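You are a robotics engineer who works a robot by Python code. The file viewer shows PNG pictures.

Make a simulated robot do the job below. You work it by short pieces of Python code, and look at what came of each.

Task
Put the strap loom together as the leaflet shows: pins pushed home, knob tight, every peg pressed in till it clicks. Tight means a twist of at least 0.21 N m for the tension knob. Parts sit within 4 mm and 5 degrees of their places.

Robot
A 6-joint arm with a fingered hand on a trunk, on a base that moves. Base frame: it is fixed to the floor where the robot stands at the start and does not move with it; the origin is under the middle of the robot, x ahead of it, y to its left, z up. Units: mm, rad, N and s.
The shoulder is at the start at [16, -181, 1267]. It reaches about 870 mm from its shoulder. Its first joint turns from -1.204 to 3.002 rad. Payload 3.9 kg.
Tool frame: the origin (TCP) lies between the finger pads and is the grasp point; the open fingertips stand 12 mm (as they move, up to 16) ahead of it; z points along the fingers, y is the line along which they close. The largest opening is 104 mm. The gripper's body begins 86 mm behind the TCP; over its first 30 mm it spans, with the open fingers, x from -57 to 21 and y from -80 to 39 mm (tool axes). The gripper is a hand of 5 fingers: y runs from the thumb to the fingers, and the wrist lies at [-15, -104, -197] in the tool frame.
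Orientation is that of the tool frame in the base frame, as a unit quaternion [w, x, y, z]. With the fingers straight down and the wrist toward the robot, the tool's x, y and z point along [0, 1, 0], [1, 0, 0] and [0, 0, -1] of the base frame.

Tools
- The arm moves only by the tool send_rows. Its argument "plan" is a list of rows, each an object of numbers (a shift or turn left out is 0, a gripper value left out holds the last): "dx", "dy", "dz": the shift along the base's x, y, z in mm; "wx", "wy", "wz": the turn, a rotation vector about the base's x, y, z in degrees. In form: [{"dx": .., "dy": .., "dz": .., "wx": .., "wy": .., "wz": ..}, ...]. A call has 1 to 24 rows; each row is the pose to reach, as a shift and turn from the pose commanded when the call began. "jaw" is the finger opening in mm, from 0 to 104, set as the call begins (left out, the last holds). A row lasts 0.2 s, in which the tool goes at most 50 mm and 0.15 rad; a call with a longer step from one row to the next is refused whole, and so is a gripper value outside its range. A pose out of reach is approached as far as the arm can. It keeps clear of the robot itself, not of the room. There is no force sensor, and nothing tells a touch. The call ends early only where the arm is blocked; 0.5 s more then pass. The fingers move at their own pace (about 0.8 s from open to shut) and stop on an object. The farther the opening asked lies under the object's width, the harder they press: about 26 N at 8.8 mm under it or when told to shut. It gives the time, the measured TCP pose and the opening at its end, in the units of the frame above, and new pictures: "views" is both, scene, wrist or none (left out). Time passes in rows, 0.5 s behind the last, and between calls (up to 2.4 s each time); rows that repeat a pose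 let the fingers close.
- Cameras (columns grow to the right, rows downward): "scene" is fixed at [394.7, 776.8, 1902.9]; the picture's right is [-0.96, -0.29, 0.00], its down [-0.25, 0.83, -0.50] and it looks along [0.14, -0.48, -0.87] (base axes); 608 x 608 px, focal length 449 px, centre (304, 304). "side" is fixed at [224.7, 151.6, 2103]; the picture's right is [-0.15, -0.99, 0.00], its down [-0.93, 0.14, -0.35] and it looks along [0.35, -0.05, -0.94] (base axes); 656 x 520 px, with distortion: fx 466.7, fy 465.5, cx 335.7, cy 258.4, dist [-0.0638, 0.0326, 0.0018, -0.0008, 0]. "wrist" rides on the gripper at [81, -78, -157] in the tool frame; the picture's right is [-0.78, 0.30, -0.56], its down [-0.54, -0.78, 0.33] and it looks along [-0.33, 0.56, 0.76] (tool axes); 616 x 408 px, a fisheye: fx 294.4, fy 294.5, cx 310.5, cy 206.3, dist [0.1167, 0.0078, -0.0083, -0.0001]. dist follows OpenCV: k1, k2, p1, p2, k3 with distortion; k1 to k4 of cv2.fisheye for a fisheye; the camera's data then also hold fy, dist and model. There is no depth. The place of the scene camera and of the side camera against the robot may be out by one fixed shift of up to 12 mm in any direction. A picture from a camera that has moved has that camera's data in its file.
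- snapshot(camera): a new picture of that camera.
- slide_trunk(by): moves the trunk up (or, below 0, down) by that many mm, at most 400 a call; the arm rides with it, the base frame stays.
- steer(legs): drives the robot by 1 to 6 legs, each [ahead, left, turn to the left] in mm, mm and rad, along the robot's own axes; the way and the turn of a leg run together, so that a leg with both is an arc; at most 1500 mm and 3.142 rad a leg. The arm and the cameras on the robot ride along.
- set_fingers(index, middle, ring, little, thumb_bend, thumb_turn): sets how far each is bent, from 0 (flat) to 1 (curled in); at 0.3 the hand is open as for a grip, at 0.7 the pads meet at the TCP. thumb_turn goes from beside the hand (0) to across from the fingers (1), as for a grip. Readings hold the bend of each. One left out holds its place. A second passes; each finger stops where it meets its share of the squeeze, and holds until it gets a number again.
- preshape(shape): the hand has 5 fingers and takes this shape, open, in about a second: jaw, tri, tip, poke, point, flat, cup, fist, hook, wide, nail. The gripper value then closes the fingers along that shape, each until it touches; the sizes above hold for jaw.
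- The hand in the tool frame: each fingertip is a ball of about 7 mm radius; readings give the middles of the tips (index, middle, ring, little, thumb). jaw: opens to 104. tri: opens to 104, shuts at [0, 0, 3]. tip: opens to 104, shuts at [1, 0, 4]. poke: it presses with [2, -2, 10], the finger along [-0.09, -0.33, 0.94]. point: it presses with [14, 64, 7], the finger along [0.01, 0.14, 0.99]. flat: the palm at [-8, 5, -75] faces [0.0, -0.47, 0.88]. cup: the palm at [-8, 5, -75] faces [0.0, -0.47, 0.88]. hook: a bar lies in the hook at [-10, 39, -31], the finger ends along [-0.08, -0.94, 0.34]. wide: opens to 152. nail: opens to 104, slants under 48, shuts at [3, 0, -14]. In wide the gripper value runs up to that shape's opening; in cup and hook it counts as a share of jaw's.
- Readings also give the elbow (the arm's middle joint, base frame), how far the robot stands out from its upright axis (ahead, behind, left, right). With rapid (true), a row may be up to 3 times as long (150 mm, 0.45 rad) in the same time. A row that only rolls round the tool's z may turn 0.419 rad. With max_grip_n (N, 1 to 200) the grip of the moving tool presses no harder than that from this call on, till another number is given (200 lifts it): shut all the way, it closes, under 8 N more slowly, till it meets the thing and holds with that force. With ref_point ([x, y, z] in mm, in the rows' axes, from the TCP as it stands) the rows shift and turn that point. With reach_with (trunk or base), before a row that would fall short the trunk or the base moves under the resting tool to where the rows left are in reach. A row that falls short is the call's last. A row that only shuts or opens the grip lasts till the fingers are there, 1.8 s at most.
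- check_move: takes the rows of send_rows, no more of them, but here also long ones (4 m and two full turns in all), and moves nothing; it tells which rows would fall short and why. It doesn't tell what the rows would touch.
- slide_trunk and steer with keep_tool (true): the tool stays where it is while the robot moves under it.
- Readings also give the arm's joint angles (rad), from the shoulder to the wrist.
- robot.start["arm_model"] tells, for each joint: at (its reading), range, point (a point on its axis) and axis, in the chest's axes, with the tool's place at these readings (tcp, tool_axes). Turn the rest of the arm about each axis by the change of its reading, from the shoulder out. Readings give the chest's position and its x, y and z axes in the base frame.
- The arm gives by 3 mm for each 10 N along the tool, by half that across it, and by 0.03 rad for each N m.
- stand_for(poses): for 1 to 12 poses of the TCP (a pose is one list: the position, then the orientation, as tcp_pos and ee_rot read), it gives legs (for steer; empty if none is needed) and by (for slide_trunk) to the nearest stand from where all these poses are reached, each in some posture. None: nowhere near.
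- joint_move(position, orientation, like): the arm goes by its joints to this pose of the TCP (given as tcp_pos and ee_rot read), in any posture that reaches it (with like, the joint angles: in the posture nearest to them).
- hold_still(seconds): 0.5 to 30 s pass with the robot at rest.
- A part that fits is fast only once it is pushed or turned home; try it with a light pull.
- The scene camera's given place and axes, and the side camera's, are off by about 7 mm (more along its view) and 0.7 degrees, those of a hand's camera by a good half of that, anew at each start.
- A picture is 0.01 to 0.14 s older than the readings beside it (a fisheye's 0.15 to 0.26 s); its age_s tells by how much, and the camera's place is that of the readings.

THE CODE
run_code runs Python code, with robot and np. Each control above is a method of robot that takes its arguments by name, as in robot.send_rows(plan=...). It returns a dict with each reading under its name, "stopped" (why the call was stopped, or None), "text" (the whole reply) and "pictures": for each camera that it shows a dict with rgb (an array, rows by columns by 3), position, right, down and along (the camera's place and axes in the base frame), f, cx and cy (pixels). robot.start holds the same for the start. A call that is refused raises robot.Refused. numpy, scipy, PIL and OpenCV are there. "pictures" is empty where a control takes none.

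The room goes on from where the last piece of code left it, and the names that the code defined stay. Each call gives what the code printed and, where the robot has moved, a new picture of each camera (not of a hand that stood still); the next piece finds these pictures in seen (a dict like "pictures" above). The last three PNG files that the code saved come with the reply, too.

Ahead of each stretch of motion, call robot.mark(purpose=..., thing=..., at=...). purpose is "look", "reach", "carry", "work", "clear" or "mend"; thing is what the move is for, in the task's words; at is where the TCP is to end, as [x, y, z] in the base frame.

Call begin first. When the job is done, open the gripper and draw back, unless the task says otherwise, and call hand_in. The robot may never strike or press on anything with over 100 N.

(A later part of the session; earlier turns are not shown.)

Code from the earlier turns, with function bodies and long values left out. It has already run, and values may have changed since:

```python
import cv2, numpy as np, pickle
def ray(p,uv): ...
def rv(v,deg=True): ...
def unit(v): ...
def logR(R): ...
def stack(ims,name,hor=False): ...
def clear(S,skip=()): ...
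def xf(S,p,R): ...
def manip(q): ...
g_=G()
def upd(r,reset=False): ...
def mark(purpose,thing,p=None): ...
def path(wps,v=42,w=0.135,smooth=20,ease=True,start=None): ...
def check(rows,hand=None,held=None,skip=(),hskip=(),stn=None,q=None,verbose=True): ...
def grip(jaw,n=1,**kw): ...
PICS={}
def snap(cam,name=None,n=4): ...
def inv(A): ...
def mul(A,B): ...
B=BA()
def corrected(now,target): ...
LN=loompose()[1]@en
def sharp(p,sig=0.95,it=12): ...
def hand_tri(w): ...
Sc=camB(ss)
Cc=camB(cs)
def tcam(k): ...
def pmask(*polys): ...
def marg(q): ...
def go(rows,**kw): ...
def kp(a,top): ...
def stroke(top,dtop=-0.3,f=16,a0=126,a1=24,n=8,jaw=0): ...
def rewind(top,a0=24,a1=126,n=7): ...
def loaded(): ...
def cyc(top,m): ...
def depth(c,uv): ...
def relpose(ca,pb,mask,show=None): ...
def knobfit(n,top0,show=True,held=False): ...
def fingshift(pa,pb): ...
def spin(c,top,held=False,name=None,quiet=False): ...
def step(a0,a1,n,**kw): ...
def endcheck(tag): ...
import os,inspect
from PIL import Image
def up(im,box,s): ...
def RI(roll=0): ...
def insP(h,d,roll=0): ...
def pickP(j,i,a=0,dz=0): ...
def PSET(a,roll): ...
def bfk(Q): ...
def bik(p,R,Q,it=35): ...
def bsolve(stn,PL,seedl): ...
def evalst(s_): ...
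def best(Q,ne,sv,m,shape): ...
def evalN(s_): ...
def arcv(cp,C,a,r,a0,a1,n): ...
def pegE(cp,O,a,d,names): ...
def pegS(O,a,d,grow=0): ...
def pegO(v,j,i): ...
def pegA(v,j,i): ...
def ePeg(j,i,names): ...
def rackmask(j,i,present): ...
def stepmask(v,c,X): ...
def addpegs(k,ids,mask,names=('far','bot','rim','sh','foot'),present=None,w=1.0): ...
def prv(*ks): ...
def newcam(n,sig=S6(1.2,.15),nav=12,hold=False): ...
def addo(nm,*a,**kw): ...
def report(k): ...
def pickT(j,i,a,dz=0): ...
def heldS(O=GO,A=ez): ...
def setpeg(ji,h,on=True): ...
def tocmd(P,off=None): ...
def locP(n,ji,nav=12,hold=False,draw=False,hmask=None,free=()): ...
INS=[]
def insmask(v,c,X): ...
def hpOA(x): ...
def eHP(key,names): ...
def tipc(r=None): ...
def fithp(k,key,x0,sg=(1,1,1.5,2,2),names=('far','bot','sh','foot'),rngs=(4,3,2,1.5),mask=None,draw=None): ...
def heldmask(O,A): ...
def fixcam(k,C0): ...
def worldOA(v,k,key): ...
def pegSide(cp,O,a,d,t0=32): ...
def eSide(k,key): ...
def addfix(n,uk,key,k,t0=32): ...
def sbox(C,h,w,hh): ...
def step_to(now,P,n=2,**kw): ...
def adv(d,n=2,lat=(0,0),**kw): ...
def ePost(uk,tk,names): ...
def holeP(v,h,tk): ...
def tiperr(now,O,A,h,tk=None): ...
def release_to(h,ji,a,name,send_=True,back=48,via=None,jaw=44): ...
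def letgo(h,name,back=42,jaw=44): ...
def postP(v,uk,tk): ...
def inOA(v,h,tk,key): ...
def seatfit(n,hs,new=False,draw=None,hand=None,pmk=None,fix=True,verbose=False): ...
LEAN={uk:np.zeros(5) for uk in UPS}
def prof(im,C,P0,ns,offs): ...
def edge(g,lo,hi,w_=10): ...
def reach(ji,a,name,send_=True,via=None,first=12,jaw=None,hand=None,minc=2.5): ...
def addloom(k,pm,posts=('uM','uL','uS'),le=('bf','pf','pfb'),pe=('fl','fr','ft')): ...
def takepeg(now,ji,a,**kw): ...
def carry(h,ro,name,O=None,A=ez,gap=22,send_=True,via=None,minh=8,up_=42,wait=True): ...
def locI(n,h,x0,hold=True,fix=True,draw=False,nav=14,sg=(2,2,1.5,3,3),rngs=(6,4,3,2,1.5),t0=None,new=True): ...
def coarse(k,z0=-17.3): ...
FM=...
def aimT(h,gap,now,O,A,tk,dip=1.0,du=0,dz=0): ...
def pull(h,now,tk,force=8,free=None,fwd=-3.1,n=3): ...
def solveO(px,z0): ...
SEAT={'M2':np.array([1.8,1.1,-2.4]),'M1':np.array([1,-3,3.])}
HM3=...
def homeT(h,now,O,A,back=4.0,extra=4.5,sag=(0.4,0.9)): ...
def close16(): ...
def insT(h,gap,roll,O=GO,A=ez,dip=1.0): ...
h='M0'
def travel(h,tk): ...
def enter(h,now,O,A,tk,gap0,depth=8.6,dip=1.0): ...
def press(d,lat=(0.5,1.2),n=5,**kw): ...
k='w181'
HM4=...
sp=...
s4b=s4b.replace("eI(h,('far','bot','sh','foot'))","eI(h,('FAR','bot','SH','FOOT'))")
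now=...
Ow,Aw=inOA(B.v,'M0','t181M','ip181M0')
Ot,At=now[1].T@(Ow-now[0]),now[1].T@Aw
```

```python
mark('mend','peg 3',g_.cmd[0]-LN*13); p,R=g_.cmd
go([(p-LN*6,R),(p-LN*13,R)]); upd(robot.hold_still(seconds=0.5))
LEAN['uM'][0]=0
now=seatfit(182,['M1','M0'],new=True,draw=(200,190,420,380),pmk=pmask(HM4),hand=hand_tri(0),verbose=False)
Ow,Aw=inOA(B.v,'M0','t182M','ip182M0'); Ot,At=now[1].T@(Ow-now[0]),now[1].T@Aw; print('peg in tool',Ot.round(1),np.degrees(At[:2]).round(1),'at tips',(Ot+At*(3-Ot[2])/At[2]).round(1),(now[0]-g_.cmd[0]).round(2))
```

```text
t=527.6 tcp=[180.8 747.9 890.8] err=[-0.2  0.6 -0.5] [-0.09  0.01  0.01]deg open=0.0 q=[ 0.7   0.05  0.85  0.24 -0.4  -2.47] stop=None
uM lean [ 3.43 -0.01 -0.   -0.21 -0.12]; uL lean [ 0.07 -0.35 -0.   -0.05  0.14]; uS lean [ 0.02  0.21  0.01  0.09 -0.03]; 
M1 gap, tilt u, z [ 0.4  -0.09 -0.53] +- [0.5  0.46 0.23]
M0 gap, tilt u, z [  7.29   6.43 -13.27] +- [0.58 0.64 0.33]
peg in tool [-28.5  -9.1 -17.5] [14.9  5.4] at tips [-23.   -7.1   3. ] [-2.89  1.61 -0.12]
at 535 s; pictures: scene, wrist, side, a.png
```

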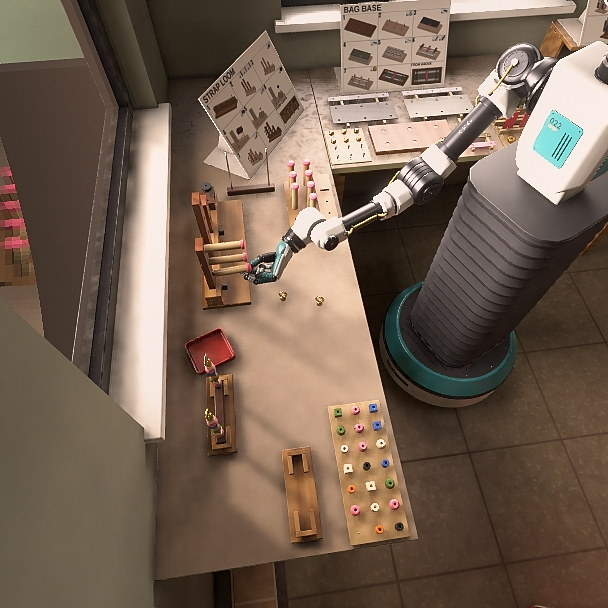

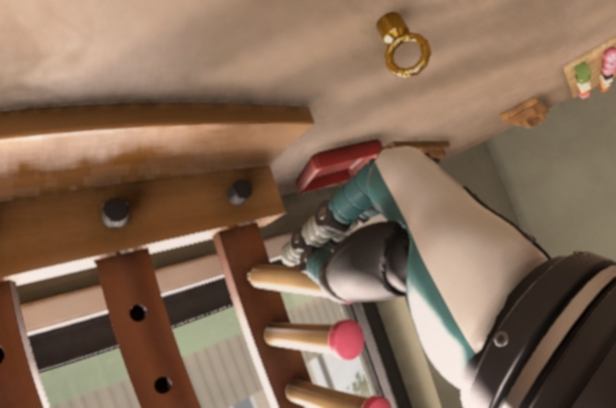

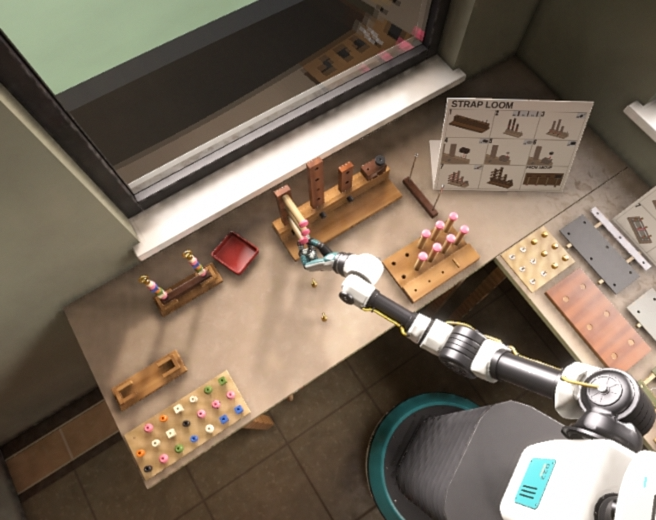

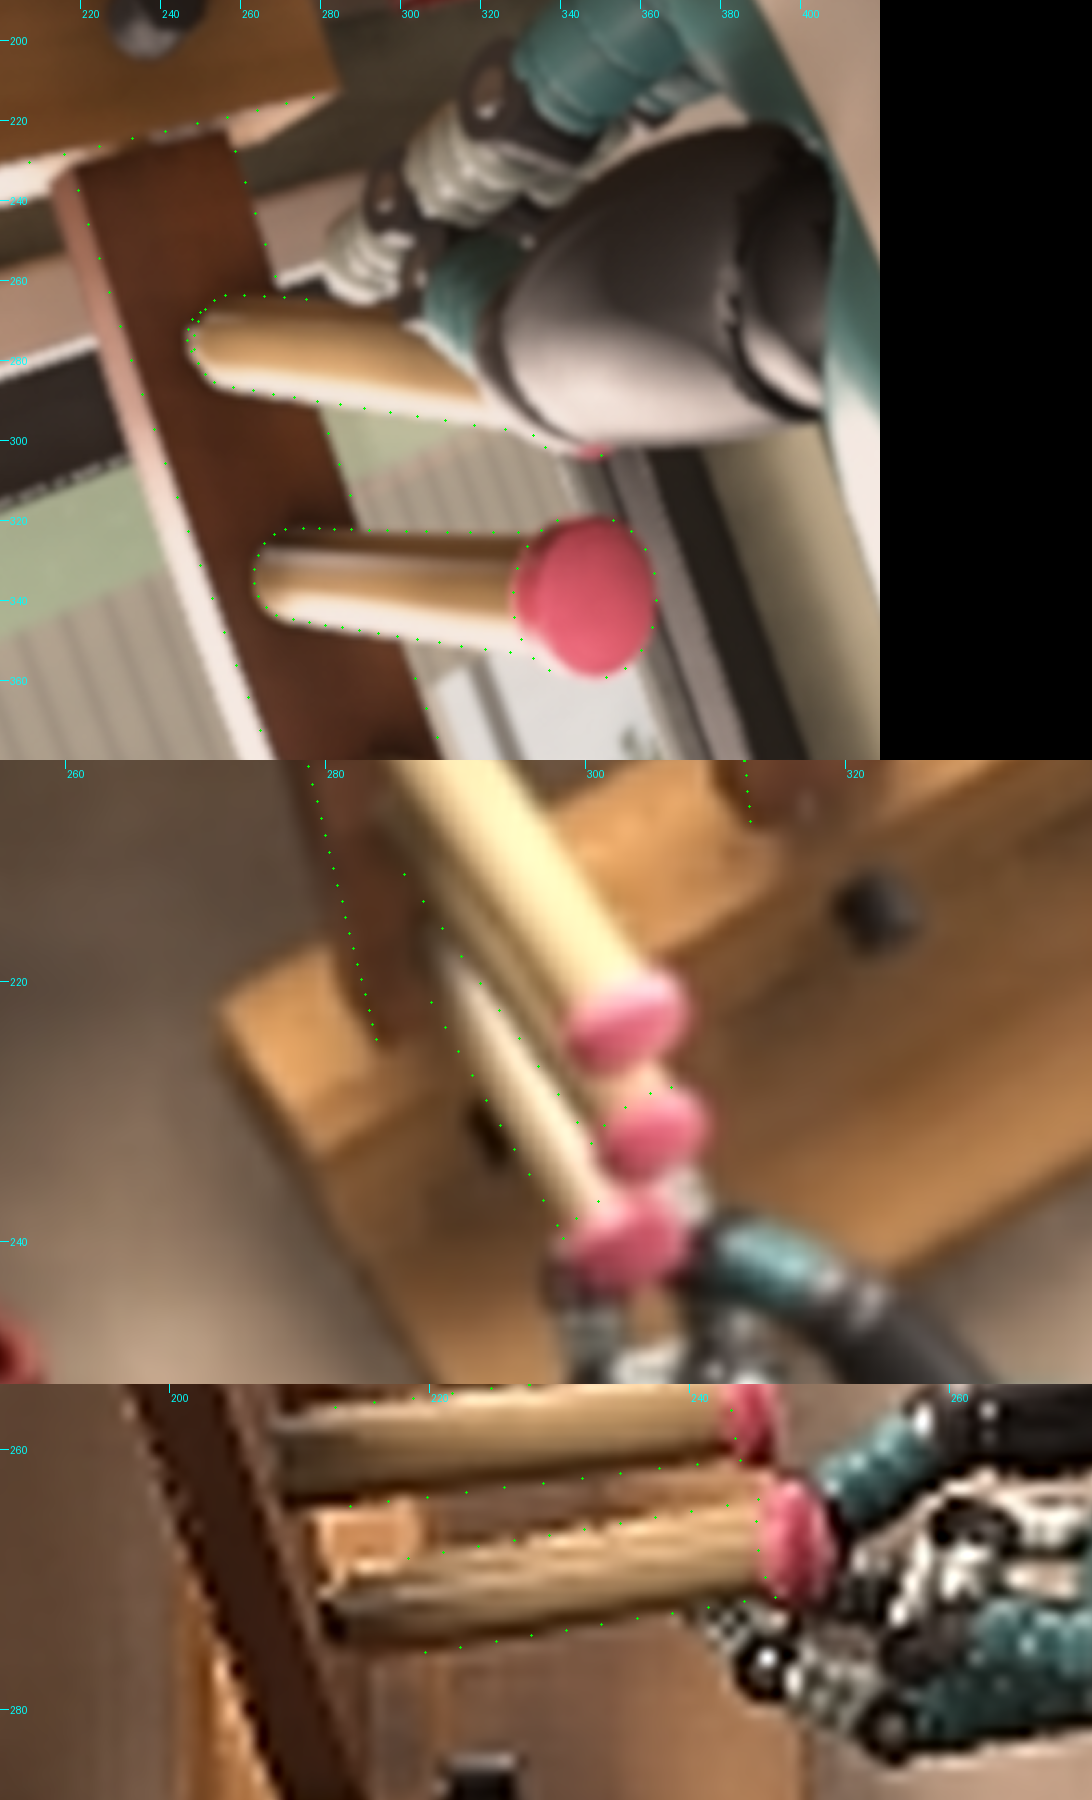

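```python
def handT(w):
    """closer model of the three fingers, from the pictures"""
    return hand_tri(w)
def pegclear(S,O,A):
    P=pegS(O,A,B.v['pg']); d=np.linalg.norm(S[:,None,:3]-P[None,:,:3],axis=2)-S[:,None,3]-P[None,:,3]; i=np.unravel_index(d.argmin(),d.shape); return round(float(d.min()),1),int(i[0])
O1,A1=inOA(B.v,'M1','t182M','ip182M1')
for tz in(-13.3,-10,-7):
    B.v['tmp3']=np.array([7.3,6.4,tz]); Ow,Aw=inOA(B.v,'M0','t182M','tmp3')
    for ro in(135,150,165):
        for fr_ in(0,0.6):
            R0=RI(ro); a=unit(LN*(1-fr_)+Aw*fr_); w=np.cross(LN,a); R=rv(w,False)@R0; T=(Ow+Aw*19-R@np.array([0.3,0.5,3.5]),R); q,e_=g_.stn.ik(*T,g_.q)
            print(tz,ro,fr_,'M1',[pegclear(xf(hand_tri(w_),*T),O1,A1) for w_ in(16,28,34)],'own',pegclear(xf(hand_tri(30),*T),Ow,Aw),'sv %.0f marg %.2f'%(manip(q),marg(q)),clear(xf(hand_tri(30),*T),('inM1','ihM1'))[:2])
```

```text
-13.3 135 0 M1 [(3.1, 32), (0.4, 32), (-0.3, 32)] own (5.0, 92) sv -47 marg 0.43 (46.4, 'ihM2')
-13.3 135 0.6 M1 [(-0.0, 31), (-2.3, 32), (-2.9, 32)] own (5.3, 92) sv -58 marg 0.42 (39.0, 'ihM2')
-13.3 150 0 M1 [(7.7, 32), (6.9, 32), (7.1, 32)] own (5.2, 92) sv -40 marg 0.48 (41.4, 'ihM2')
-13.3 150 0.6 M1 [(5.0, 31), (4.4, 32), (4.6, 32)] own (5.4, 92) sv -53 marg 0.45 (35.2, 'ihM2')
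-13.3 165 0 M1 [(12.9, 32), (13.6, 32), (14.3, 32)] own (5.4, 92) sv -27 marg 0.27 (34.7, 'ihM2')
-13.3 165 0.6 M1 [(10.4, 32), (11.1, 32), (11.9, 32)] own (5.4, 92) sv -40 marg 0.48 (27.5, 'ihM2')
-10 135 0 M1 [(8.0, 32), (5.0, 32), (3.9, 32)] own (5.2, 92) sv -46 marg 0.43 (51.1, 'ihM2')
-10 135 0.6 M1 [(5.6, 31), (2.9, 32), (1.8, 32)] own (5.4, 92) sv -53 marg 0.41 (45.5, 'ihM2')
-10 150 0 M1 [(12.5, 32), (11.3, 32), (11.2, 32)] own (5.4, 92) sv -39 marg 0.47 (45.7, 'ihM2')
-10 150 0.6 M1 [(10.5, 31), (9.3, 32), (9.1, 32)] own (5.4, 92) sv -48 marg 0.44 (41.0, 'ihM2')
-10 165 0 M1 [(17.7, 32), (18.0, 32), (18.5, 32)] own (5.4, 92) sv -26 marg 0.24 (39.2, 'ihM2')
-10 165 0.6 M1 [(15.3, 90), (15.3, 90), (15.3, 88)] own (5.4, 92) sv -35 marg 0.48 (33.7, 'ihM2')
-7 135 0 M1 [(12.5, 32), (9.3, 32), (8.1, 32)] own (5.3, 92) sv -44 marg 0.43 (47.0, 'ring1')
-7 135 0.6 M1 [(10.7, 31), (7.8, 32), (6.5, 32)] own (5.4, 92) sv -48 marg 0.41 (51.3, 'ihM2')
-7 150 0 M1 [(16.9, 32), (15.5, 32), (15.1, 32)] own (5.4, 92) sv -38 marg 0.47 (49.7, 'ihM2')
-7 150 0.6 M1 [(15.5, 31), (14.0, 32), (13.6, 32)] own (5.4, 92) sv -43 marg 0.44 (46.3, 'ihM2')
-7 165 0 M1 [(19.6, 89), (19.6, 89), (19.6, 87)] own (5.3, 92) sv -25 marg 0.20 (36.9, 'table')
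-7 165 0.6 M1 [(17.0, 90), (17.0, 90), (17.0, 88)] own (5.4, 92) sv -31 marg 0.48 (39.4, 'ihM2')
at 535 s; pictures: none, as the robot has not moved
```

```python
B.v['tmp3']=np.array([7.3,6.4,-12.3]); Ow,Aw=inOA(B.v,'M0','t182M','tmp3')
a=unit(LN*0.4+Aw*0.6); R=rv(np.cross(LN,a),False)@RI(152); T=(Ow+Aw*20-R@np.array([0.3,0.5,3.5]),R)
rows=path([corrected(now,T)],v=10,w=0.1,smooth=0); tr=[mul(mul(r_,inv(g_.cmd)),now) for r_ in rows]
print([(pegclear(xf(hand_tri(35),*P),Ow,Aw)[0],pegclear(xf(hand_tri(35),*P),O1,A1)[0]) for P in [now]+tr]); check(rows,hand_tri(35))
mark('mend','peg 3',rows[-1][0]); go([g_.cmd]+rows,jaw=35); upd(robot.hold_still(seconds=0.5))
INS.remove('M0'); Ot,At=T[1].T@(Ow-T[0]),T[1].T@Aw; print(Ot.round(1),np.degrees(At[:2]).round(1))
k=newcam(183,nav=3); Image.fromarray(up(sharp(PICS[k]),(220,190,400,370),6)).save('b.png')
B.par('h183',np.r_[Ot,np.degrees(np.arctan(At[:2]/At[2]))],(3,3,1,3,3)); addo(k+'H',tcam(k),eHP('h183',('far','bot','sh','foot')),pmask(HM3)); B.solve(['h183'],only=[k+'H'],rngs=(6,4,3,2)); O,A=hpOA(B.v['h183']); print(B.v['h183'].round(1),'at tips',(O+A*(3.5-O[2])/A[2]).round(1)); B.draw([k+'H'],(220,190,400,330),6,'a.png');
```

```text
[(5.3, 24.2), (4.7, 21.6), (5.6, 17.3), (7.9, 13.2), (8.2, 9.1), (7.8, 7.1)]
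rows=5 ikerr=0.0 marg=0.46 sv=-50..-44 dq=0.07 arm=(131.8, 'pgh01', 0) hand=(6.1, 'ihM1', 31, 4) held=(1000000000.0,) qend=[ 0.7   0.06  0.94  0.32 -0.47 -2.19]
t=537.7 tcp=[169.4 744.8 911. ] err=[-0.1  0.2 -0.9] [-0.1  -0.04 -0.09]deg open=35.4 q=[ 0.69  0.05  0.96  0.3  -0.48 -2.18] stop=None
[ -1.8   0.4 -16.4] [5.9 0.2]
w183H:26/0.48
[ -2.6  -1.9 -16.4   7.    2.5] at tips [-0.1 -1.1  3.5]
at 538 s; pictures: scene, wrist, side, b.png, a.png
```

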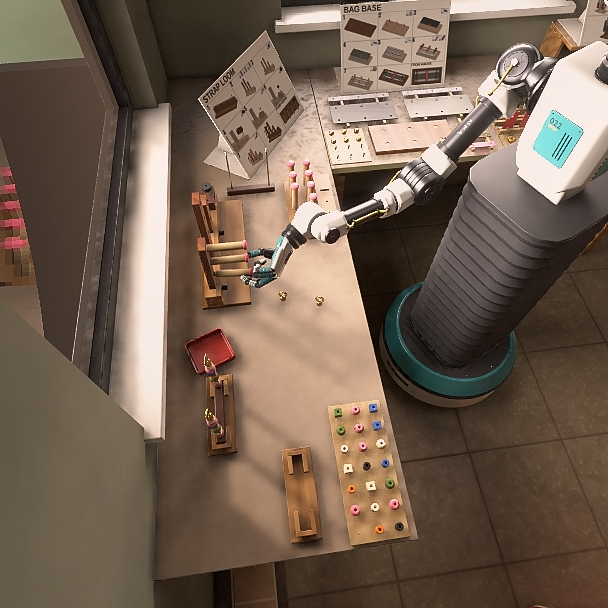

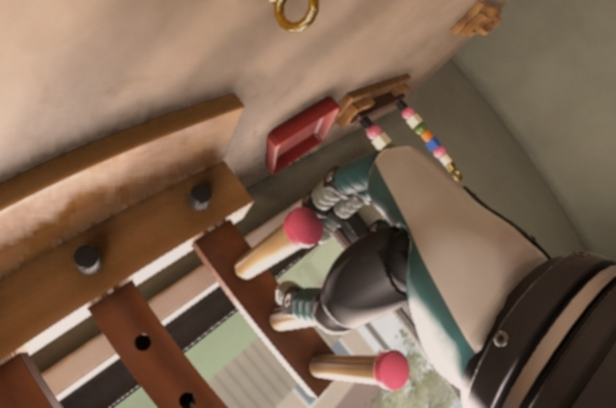

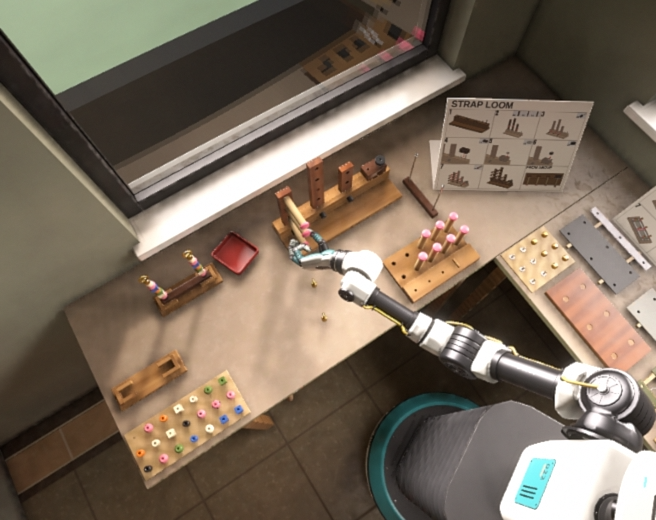

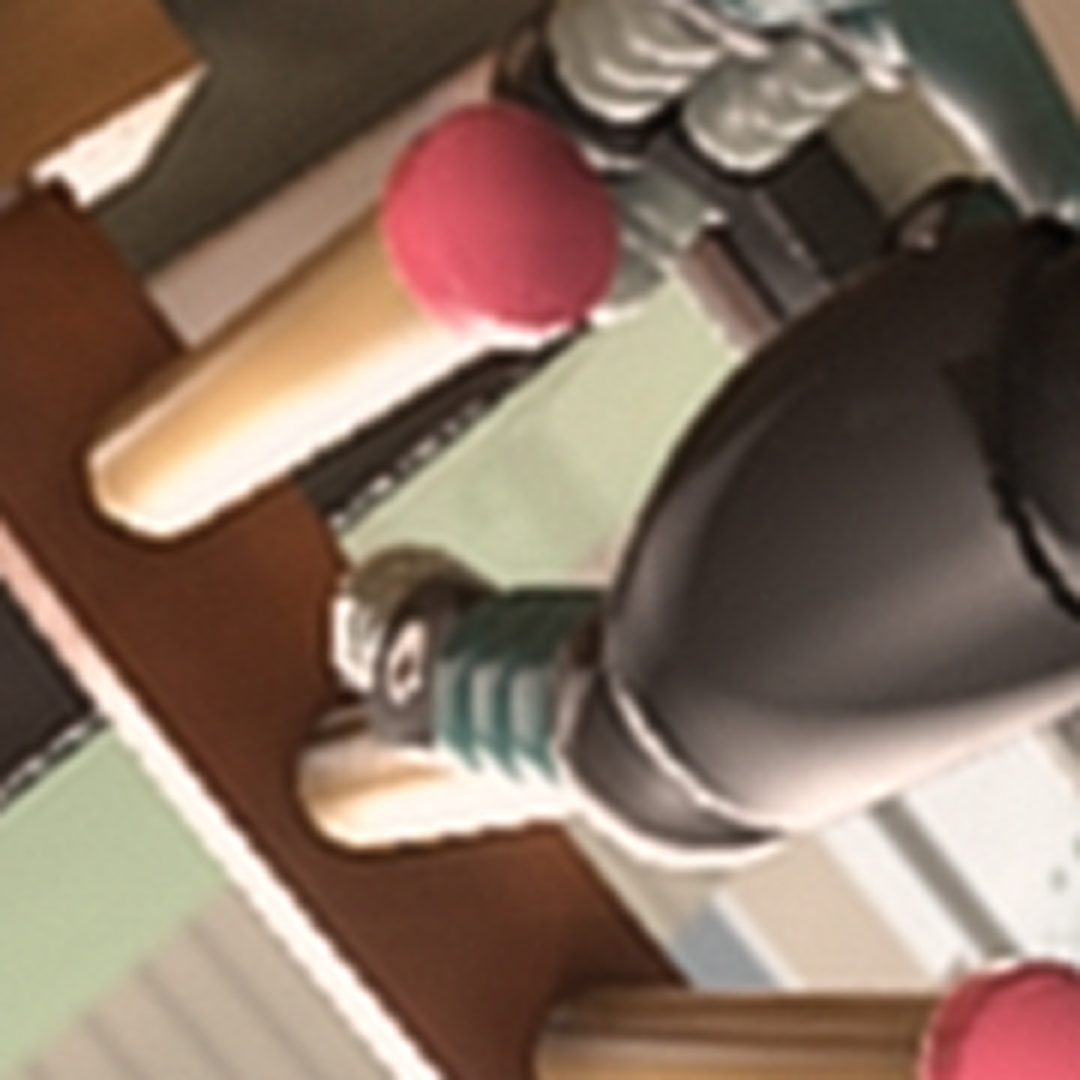

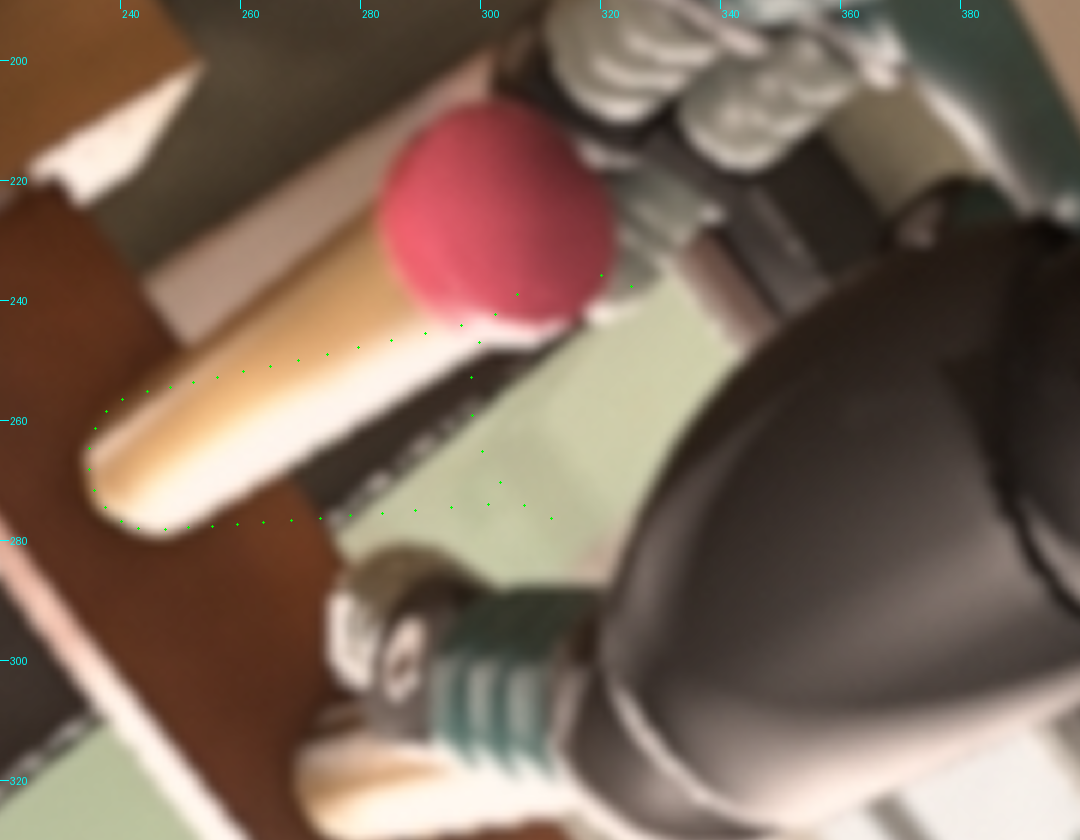

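```python
def init_px(k,head,foot,z0=-17):
    c=tcam(k)(B.v)
    def at(px,z): d=ray(c,np.array([px],float)); d=d[0] if d.ndim>1 else d; return c['position']+d*(z-c['position'][2])/d[2]
    O0=at(head,z0); A0=unit(at(foot,z0+97)-O0); return np.r_[O0,np.degrees(np.arctan(A0[:2]/A0[2]))]
x0=init_px('w183',(305,225),(244,268),-18); print(x0.round(1))
_coarse=coarse; coarse=lambda k,z:x0; FM0=FM; FM=[[(322,215),(305,205),(305,190),(335,160),(380,142),(616,262),(616,408),(335,342),(270,318),(270,280),(318,286),(330,250)]]
now,O,A,e=locI(184,h,x0,hold=False,draw=True,nav=3,t0=(3.4,0,0),sg=(3,3,2,4,4)); coarse=_coarse; FM=FM0
print('at tips',(O+A*(3.5-O[2])/A[2]).round(1),g_.r['fingertips'])
```

```text
[ 15.2   9.4 -18.   -2.7  -5.5]
hand camera alone: tenon - hole u -0.17 z 0.24  shoulder gap 8.29  axis deg (u,z) [ 6.63 -3.41]
w184T:35/0.10 w184U:0/-1.00 w184H:45/0.14 s184H:10/1.00 c184H:34/0.14
in hand [ 14.61   9.84 -17.92  -2.99  -4.77] lean [-2.1  -0.1  -0.07 -0.06 -0.2 ] off [-3.02  0.73  0.15] tips [[8.7, 24.5], [-9.4, 25.2], [-0.9, -25.0]]
tenon - hole u -0.38 z 0.25  shoulder gap 7.83  axis deg (u,z) [ 6.69 -3.43]
at tips [13.5  8.1  3.5] [[8.7, 24.5, 3.8], [-9.4, 25.2, 3.9], [-24.4, -7.8, -55.1], [-36.0, -7.2, -61.6], [-0.9, -25.0, 2.3]]
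at 538 s; pictures: a.png
```

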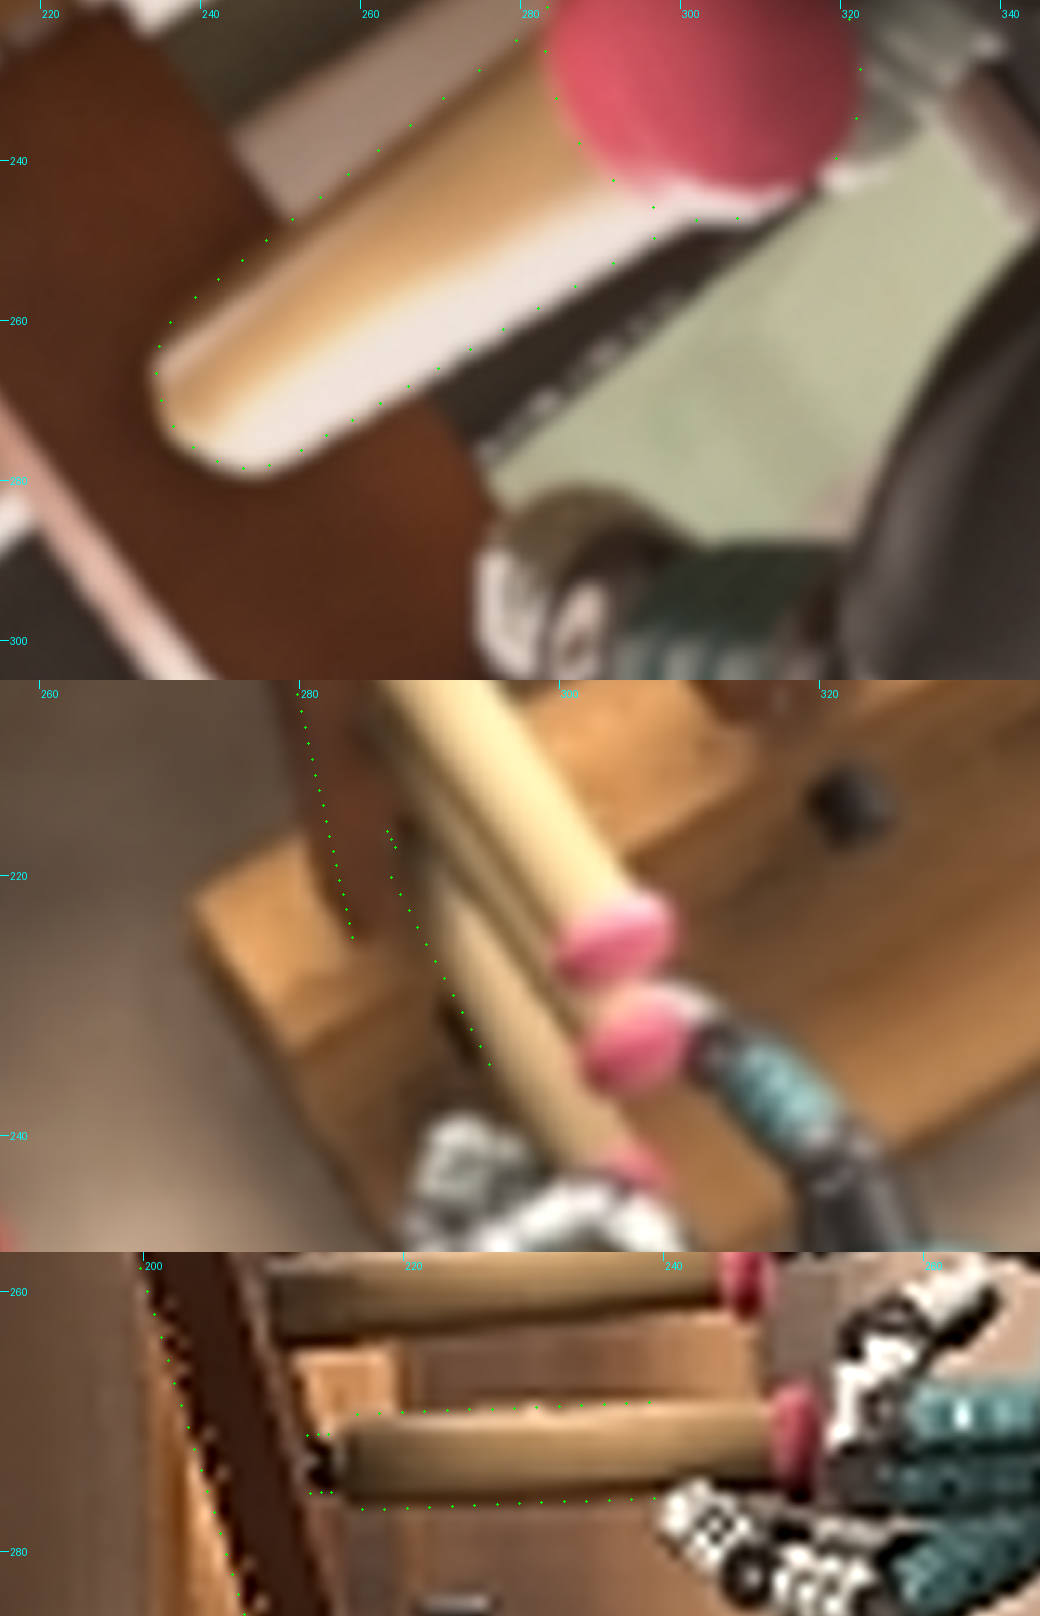

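```python
Ow,Aw=now[0]+now[1]@O,now[1]@A; Gw=Ow+Aw*(3.5-O[2])/A[2]; a=unit(LN*0.5+Aw*0.5); Rf=rv(np.cross(LN,a),False)@RI(122); w=logR(Rf@now[1].T); I0=np.array([8.7,24.5])
a0=np.arctan2(8.1-24.5,13.5-8.7); a1=np.arctan2(-14.8,-8.9); tr=[]
for t in(0.2,0.45,0.7,0.9,1):
    R=rv(w*t,False)@now[1]; an=a0+(a1-a0)*min(1,t*1.15); rel=np.r_[I0+17.5*np.array([np.cos(an),np.sin(an)]),3.5]; tr.append((Gw-R@rel,R))
B.v['tmp']=np.array([-2.1,0,0,0,0.]); O1,A1=inOA(B.v,'M1','tmp','ip182M1')
print([(pegclear(xf(hand_tri(35),*P),Ow,Aw),pegclear(xf(hand_tri(35),*P),O1,A1)[0]) for P in [now]+tr]); rows=[corrected(now,P) for P in tr]; check(rows,hand_tri(35)); print([np.linalg.norm(logR(b[1]@a_[1].T)).round(2) for a_,b in zip([g_.cmd]+rows,rows)])
mark('mend','peg 3',rows[-1][0]); go(rows); upd(robot.hold_still(seconds=0.5))
Ot,At=tr[-1][1].T@(Ow-tr[-1][0]),tr[-1][1].T@Aw; x0=np.r_[Ot,np.degrees(np.arctan(At[:2]/At[2]))]; print(x0.round(1))
k=newcam(185,nav=3); B.par('h185',x0,(3,3,1,3,3)); addo(k+'H',tcam(k),eHP('h185',('far','bot','sh','foot')),pmask(HM3)); B.solve(['h185'],only=[k+'H'],rngs=(6,4,3,2)); O,A=hpOA(B.v['h185']); print(B.v['h185'].round(1),'at tips',(O+A*(3.5-O[2])/A[2]).round(1)); B.draw([k+'H'],(220,190,400,330),6,'a.png');
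```

```text
[((1.2, 90), 4.2), ((1.1, 90), 3.7), ((0.5, 90), 3.8), ((-0.2, 90), 3.3), ((-0.6, 90), 2.0), ((-0.7, 90), 0.5)]
rows=5 ikerr=0.0 marg=0.39 sv=-50..-43 dq=0.13 arm=(127.4, 'ring2', 4) hand=(0.8, 'ihM1', 32, 4) held=(1000000000.0,) qend=[ 0.75 -0.01  0.79 -0.23 -0.51 -2.21]
[np.float64(0.11), np.float64(0.13), np.float64(0.13), np.float64(0.11), np.float64(0.05)]
t=539.5 tcp=[174.2 744.7 903.6] err=[ 0.5  2.2 -1.8] [ 0.15 -0.09  0.25]deg open=35.4 q=[ 0.74 -0.02  0.8  -0.23 -0.52 -2.22] stop=None
[ -1.7   9.7 -18.    3.6  -0.6]
w185H:30/0.34
[ -3.7   5.6 -18.2   7.6   2. ] at tips [-0.8  6.3  3.5]
at 540 s; pictures: scene, wrist, side, a.png
```

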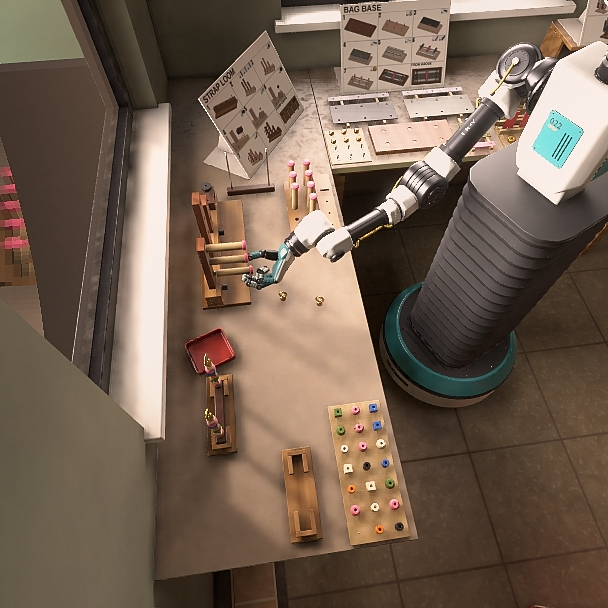

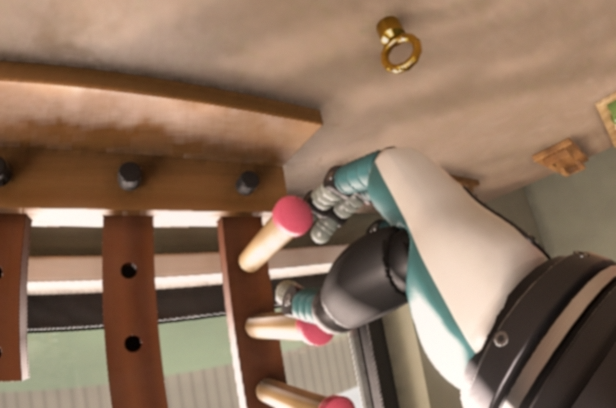

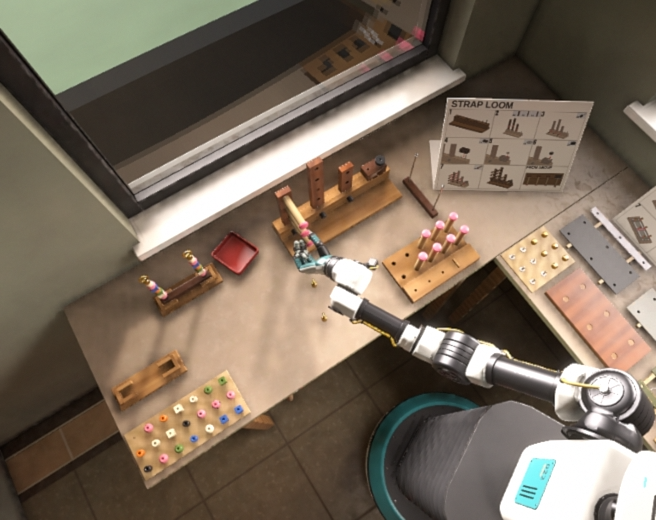

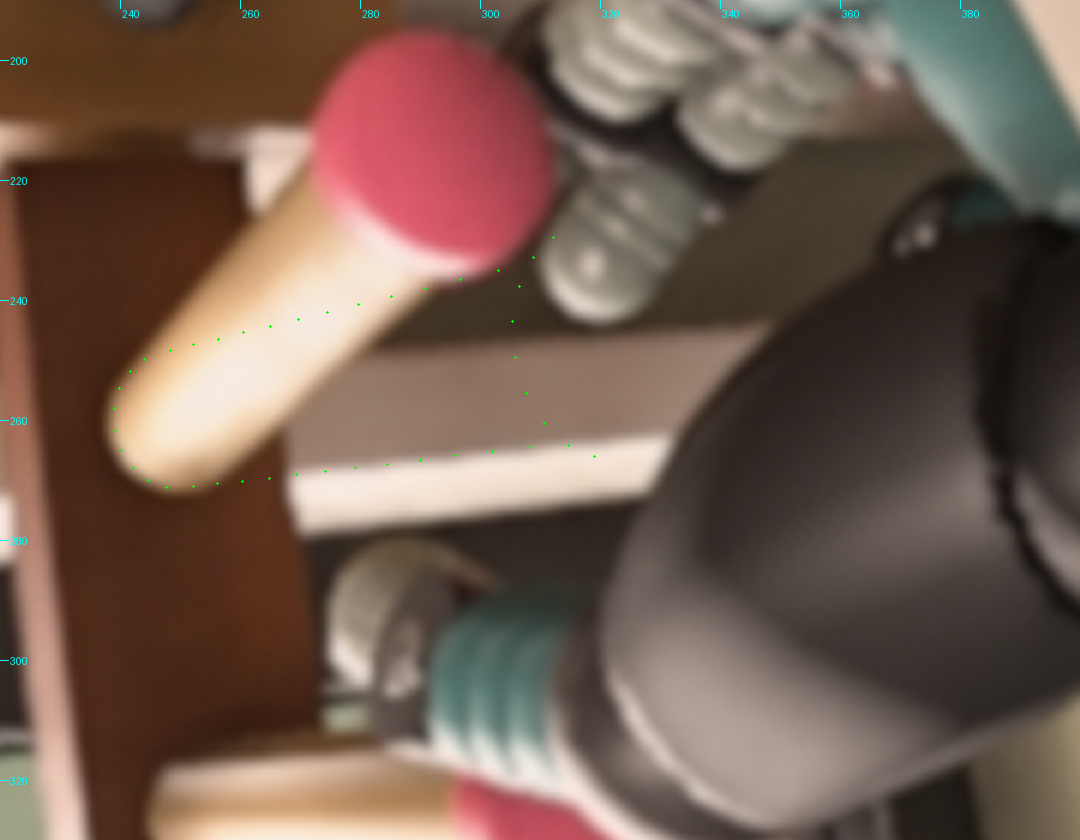

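```python
def freefit(n,head,foot,z0=-18,t0=None,nav=3,hold=False,draw=True):
    global coarse,FM
    k=newcam(n,nav=nav,hold=hold); x0=init_px(k,head,foot,z0); snap('side','s%d'%n,n=3); snap('scene','c%d'%n,n=3)
    _c,F0=coarse,FM; coarse=lambda k,z:x0; FM=[[(325,215),(312,200),(305,185),(335,160),(380,142),(616,262),(616,408),(335,342),(270,318),(270,280),(318,286),(330,250)]]
    try: out=locI(n,h,x0,draw=False,new=False,t0=t0,sg=(3,3,2,4,4),rngs=(4,3,2,1.5))
    finally: coarse,FM=_c,F0
    now,O,A,e=out; print('at tips',(O+A*(3.5-O[2])/A[2]).round(1),'t',g_.r['time'])
    if draw: stack([B.draw([k+'H'],(215,180,375,305),6.5),B.draw(['c%dT'%n,'c%dH'%n],sbox(Cc,h,40,22),13)],'a.png')
    return out
now,O,A,e=freefit(186,(293,214),(248,261),t0=(-2.5,0,0))
```

```text
hand camera alone: tenon - hole u -0.07 z -0.93  shoulder gap 7.50  axis deg (u,z) [-3.31  5.62]
w186T:29/0.12 w186U:0/-1.00 w186H:49/0.44 s186H:14/0.98 c186H:32/0.15
in hand [ 23.97  12.95 -16.85  -9.    -2.14] lean [-0.15 -0.28  0.01 -0.29 -0.13] off [-3.55  1.2  -0.72] tips [[8.7, 24.5], [-9.4, 25.2], [-0.9, -25.0]]
tenon - hole u 0.23 z -0.66  shoulder gap 8.15  axis deg (u,z) [-3.39  5.17]
at tips [20.7 12.2  3.5] t 540.0
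at 540 s; pictures: a.png
```

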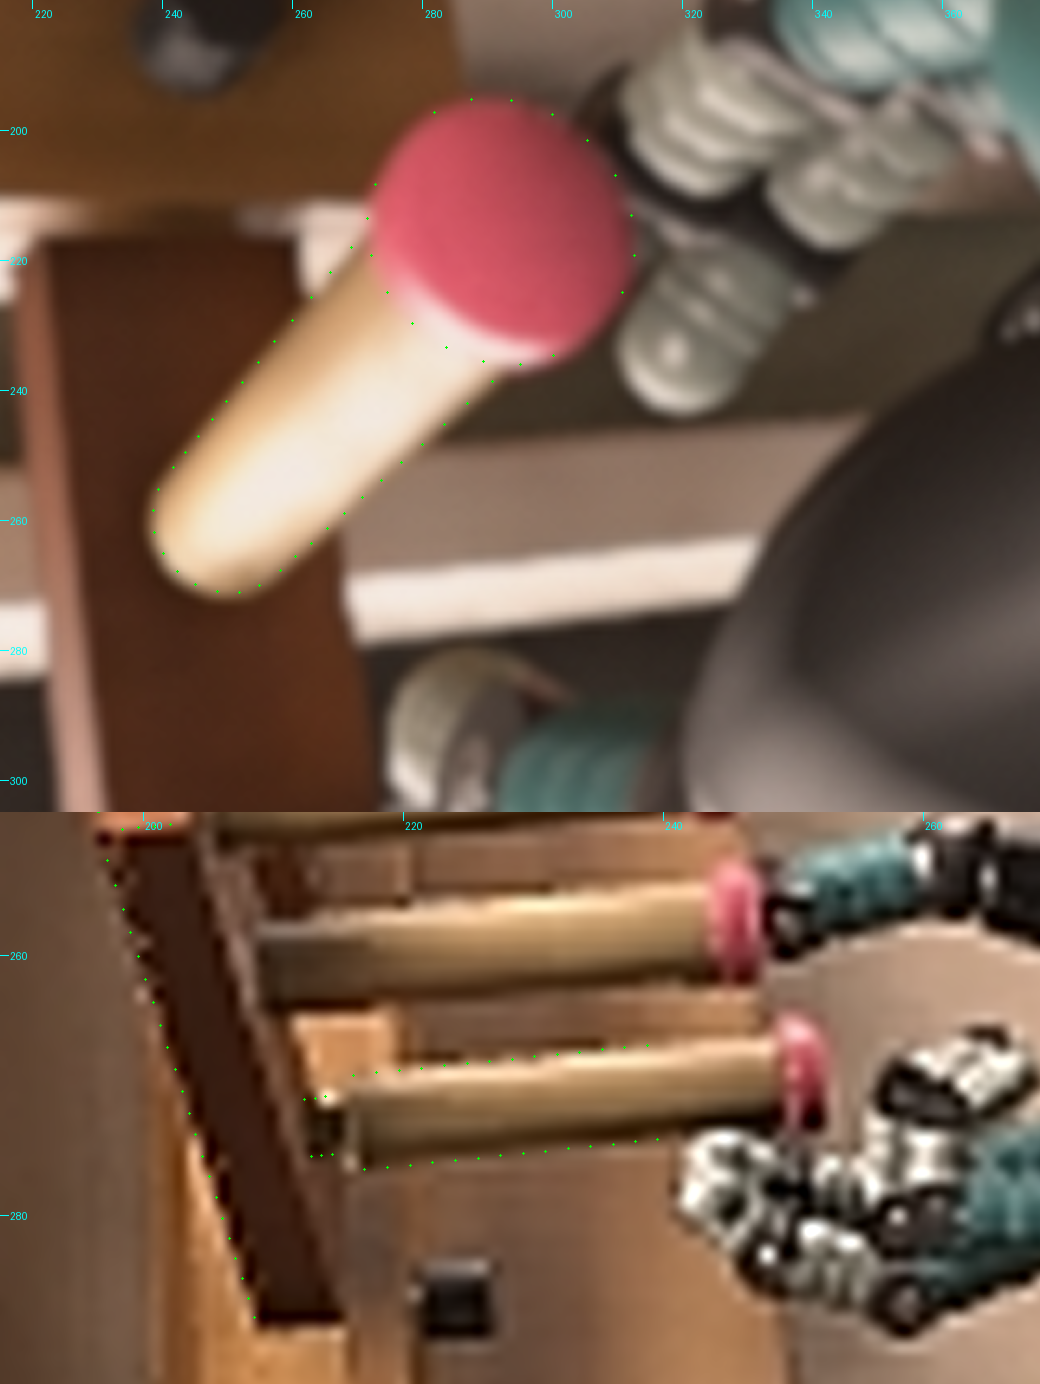

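```python
Ow,Aw=now[0]+now[1]@O,now[1]@A; Gw=Ow+Aw*(3.5-O[2])/A[2]; Rf=RI(120); w=logR(Rf@now[1].T); print(np.degrees(w).round(1)); tr=[]
for t,rel in((0.4,(16,-1.0)),(0.9,(3,-2.5)),(1,(-0.6,-1.5))):
    R=rv(w*t,False)@now[1]; tr.append((Gw-R@np.r_[rel,3.5],R))
print([(pegclear(xf(hand_tri(35),*P),Ow,Aw),pegclear(xf(hand_tri(35),*P),O1,A1)[0]) for P in [now]+tr]); rows=[corrected(now,P) for P in tr]; c=check(rows,hand_tri(35))
assert c['hand'][0]>3
mark('mend','peg 3',rows[-1][0]); go(rows); r=grip(6,max_grip_n=16); print(r['fingertips'],r['bend'])
now,O,A,e=locI(187,h,np.r_[0,0,-17,0,0],draw=True,nav=4,t0=(-1,0,0))
```

```text
[ 1.3 -2.1  3.1]
[((2.1, 90), -0.4), ((10.5, 90), 12.3), ((5.3, 89), 22.4), ((6.1, 89), 24.7)]
rows=3 ikerr=0.0 marg=0.39 sv=-39..-37 dq=0.09 arm=(109.5, 'ring2', 1) hand=(11.5, 'ihM1', 31, 0) held=(1000000000.0,) qend=[ 0.73  0.02  0.74 -0.14 -0.44 -2.34]
t=541.3 tcp=[183.9 743.8 880.4] err=[-0.9  2.1 -2.1] [ 0.02 -0.16  0.32]deg open=35.6 q=[ 0.72  0.01  0.76 -0.14 -0.45 -2.34] stop=None
t=542.6 tcp=[184.1 744.1 880.5] err=[-0.8  2.4 -2. ] [0.06 0.06 0.31]deg open=13.2 q=[ 0.72  0.01  0.76 -0.14 -0.45 -2.34] stop=None
[[9.1, 14.0, 3.6], [-9.5, 10.5, 2.0], [-24.4, -6.9, -61.3], [-36.7, -6.7, -67.2], [0.9, -14.0, 2.0]] [0.64, 0.68, 0.99, 1.0, 0.64, 1.0]
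hand camera alone: tenon - hole u -0.21 z -0.43  shoulder gap 7.38  axis deg (u,z) [-4.59  6.81]
w187T:30/0.10 w187U:0/-1.00 w187H:34/0.27 s187H:15/0.82 c187H:31/0.13
in hand [  5.5    1.67 -17.14  -7.86  -4.24] lean [-3.17 -0.27 -0.05 -0.07 -0.08] off [-3.93  1.22 -0.6 ] tips [[9.1, 14.0], [-9.5, 10.5], [0.1, -13.4]]
tenon - hole u -0.11 z -0.18  shoulder gap 7.60  axis deg (u,z) [-4.7   6.48]
at 543 s; pictures: scene, wrist, side, a.png
```

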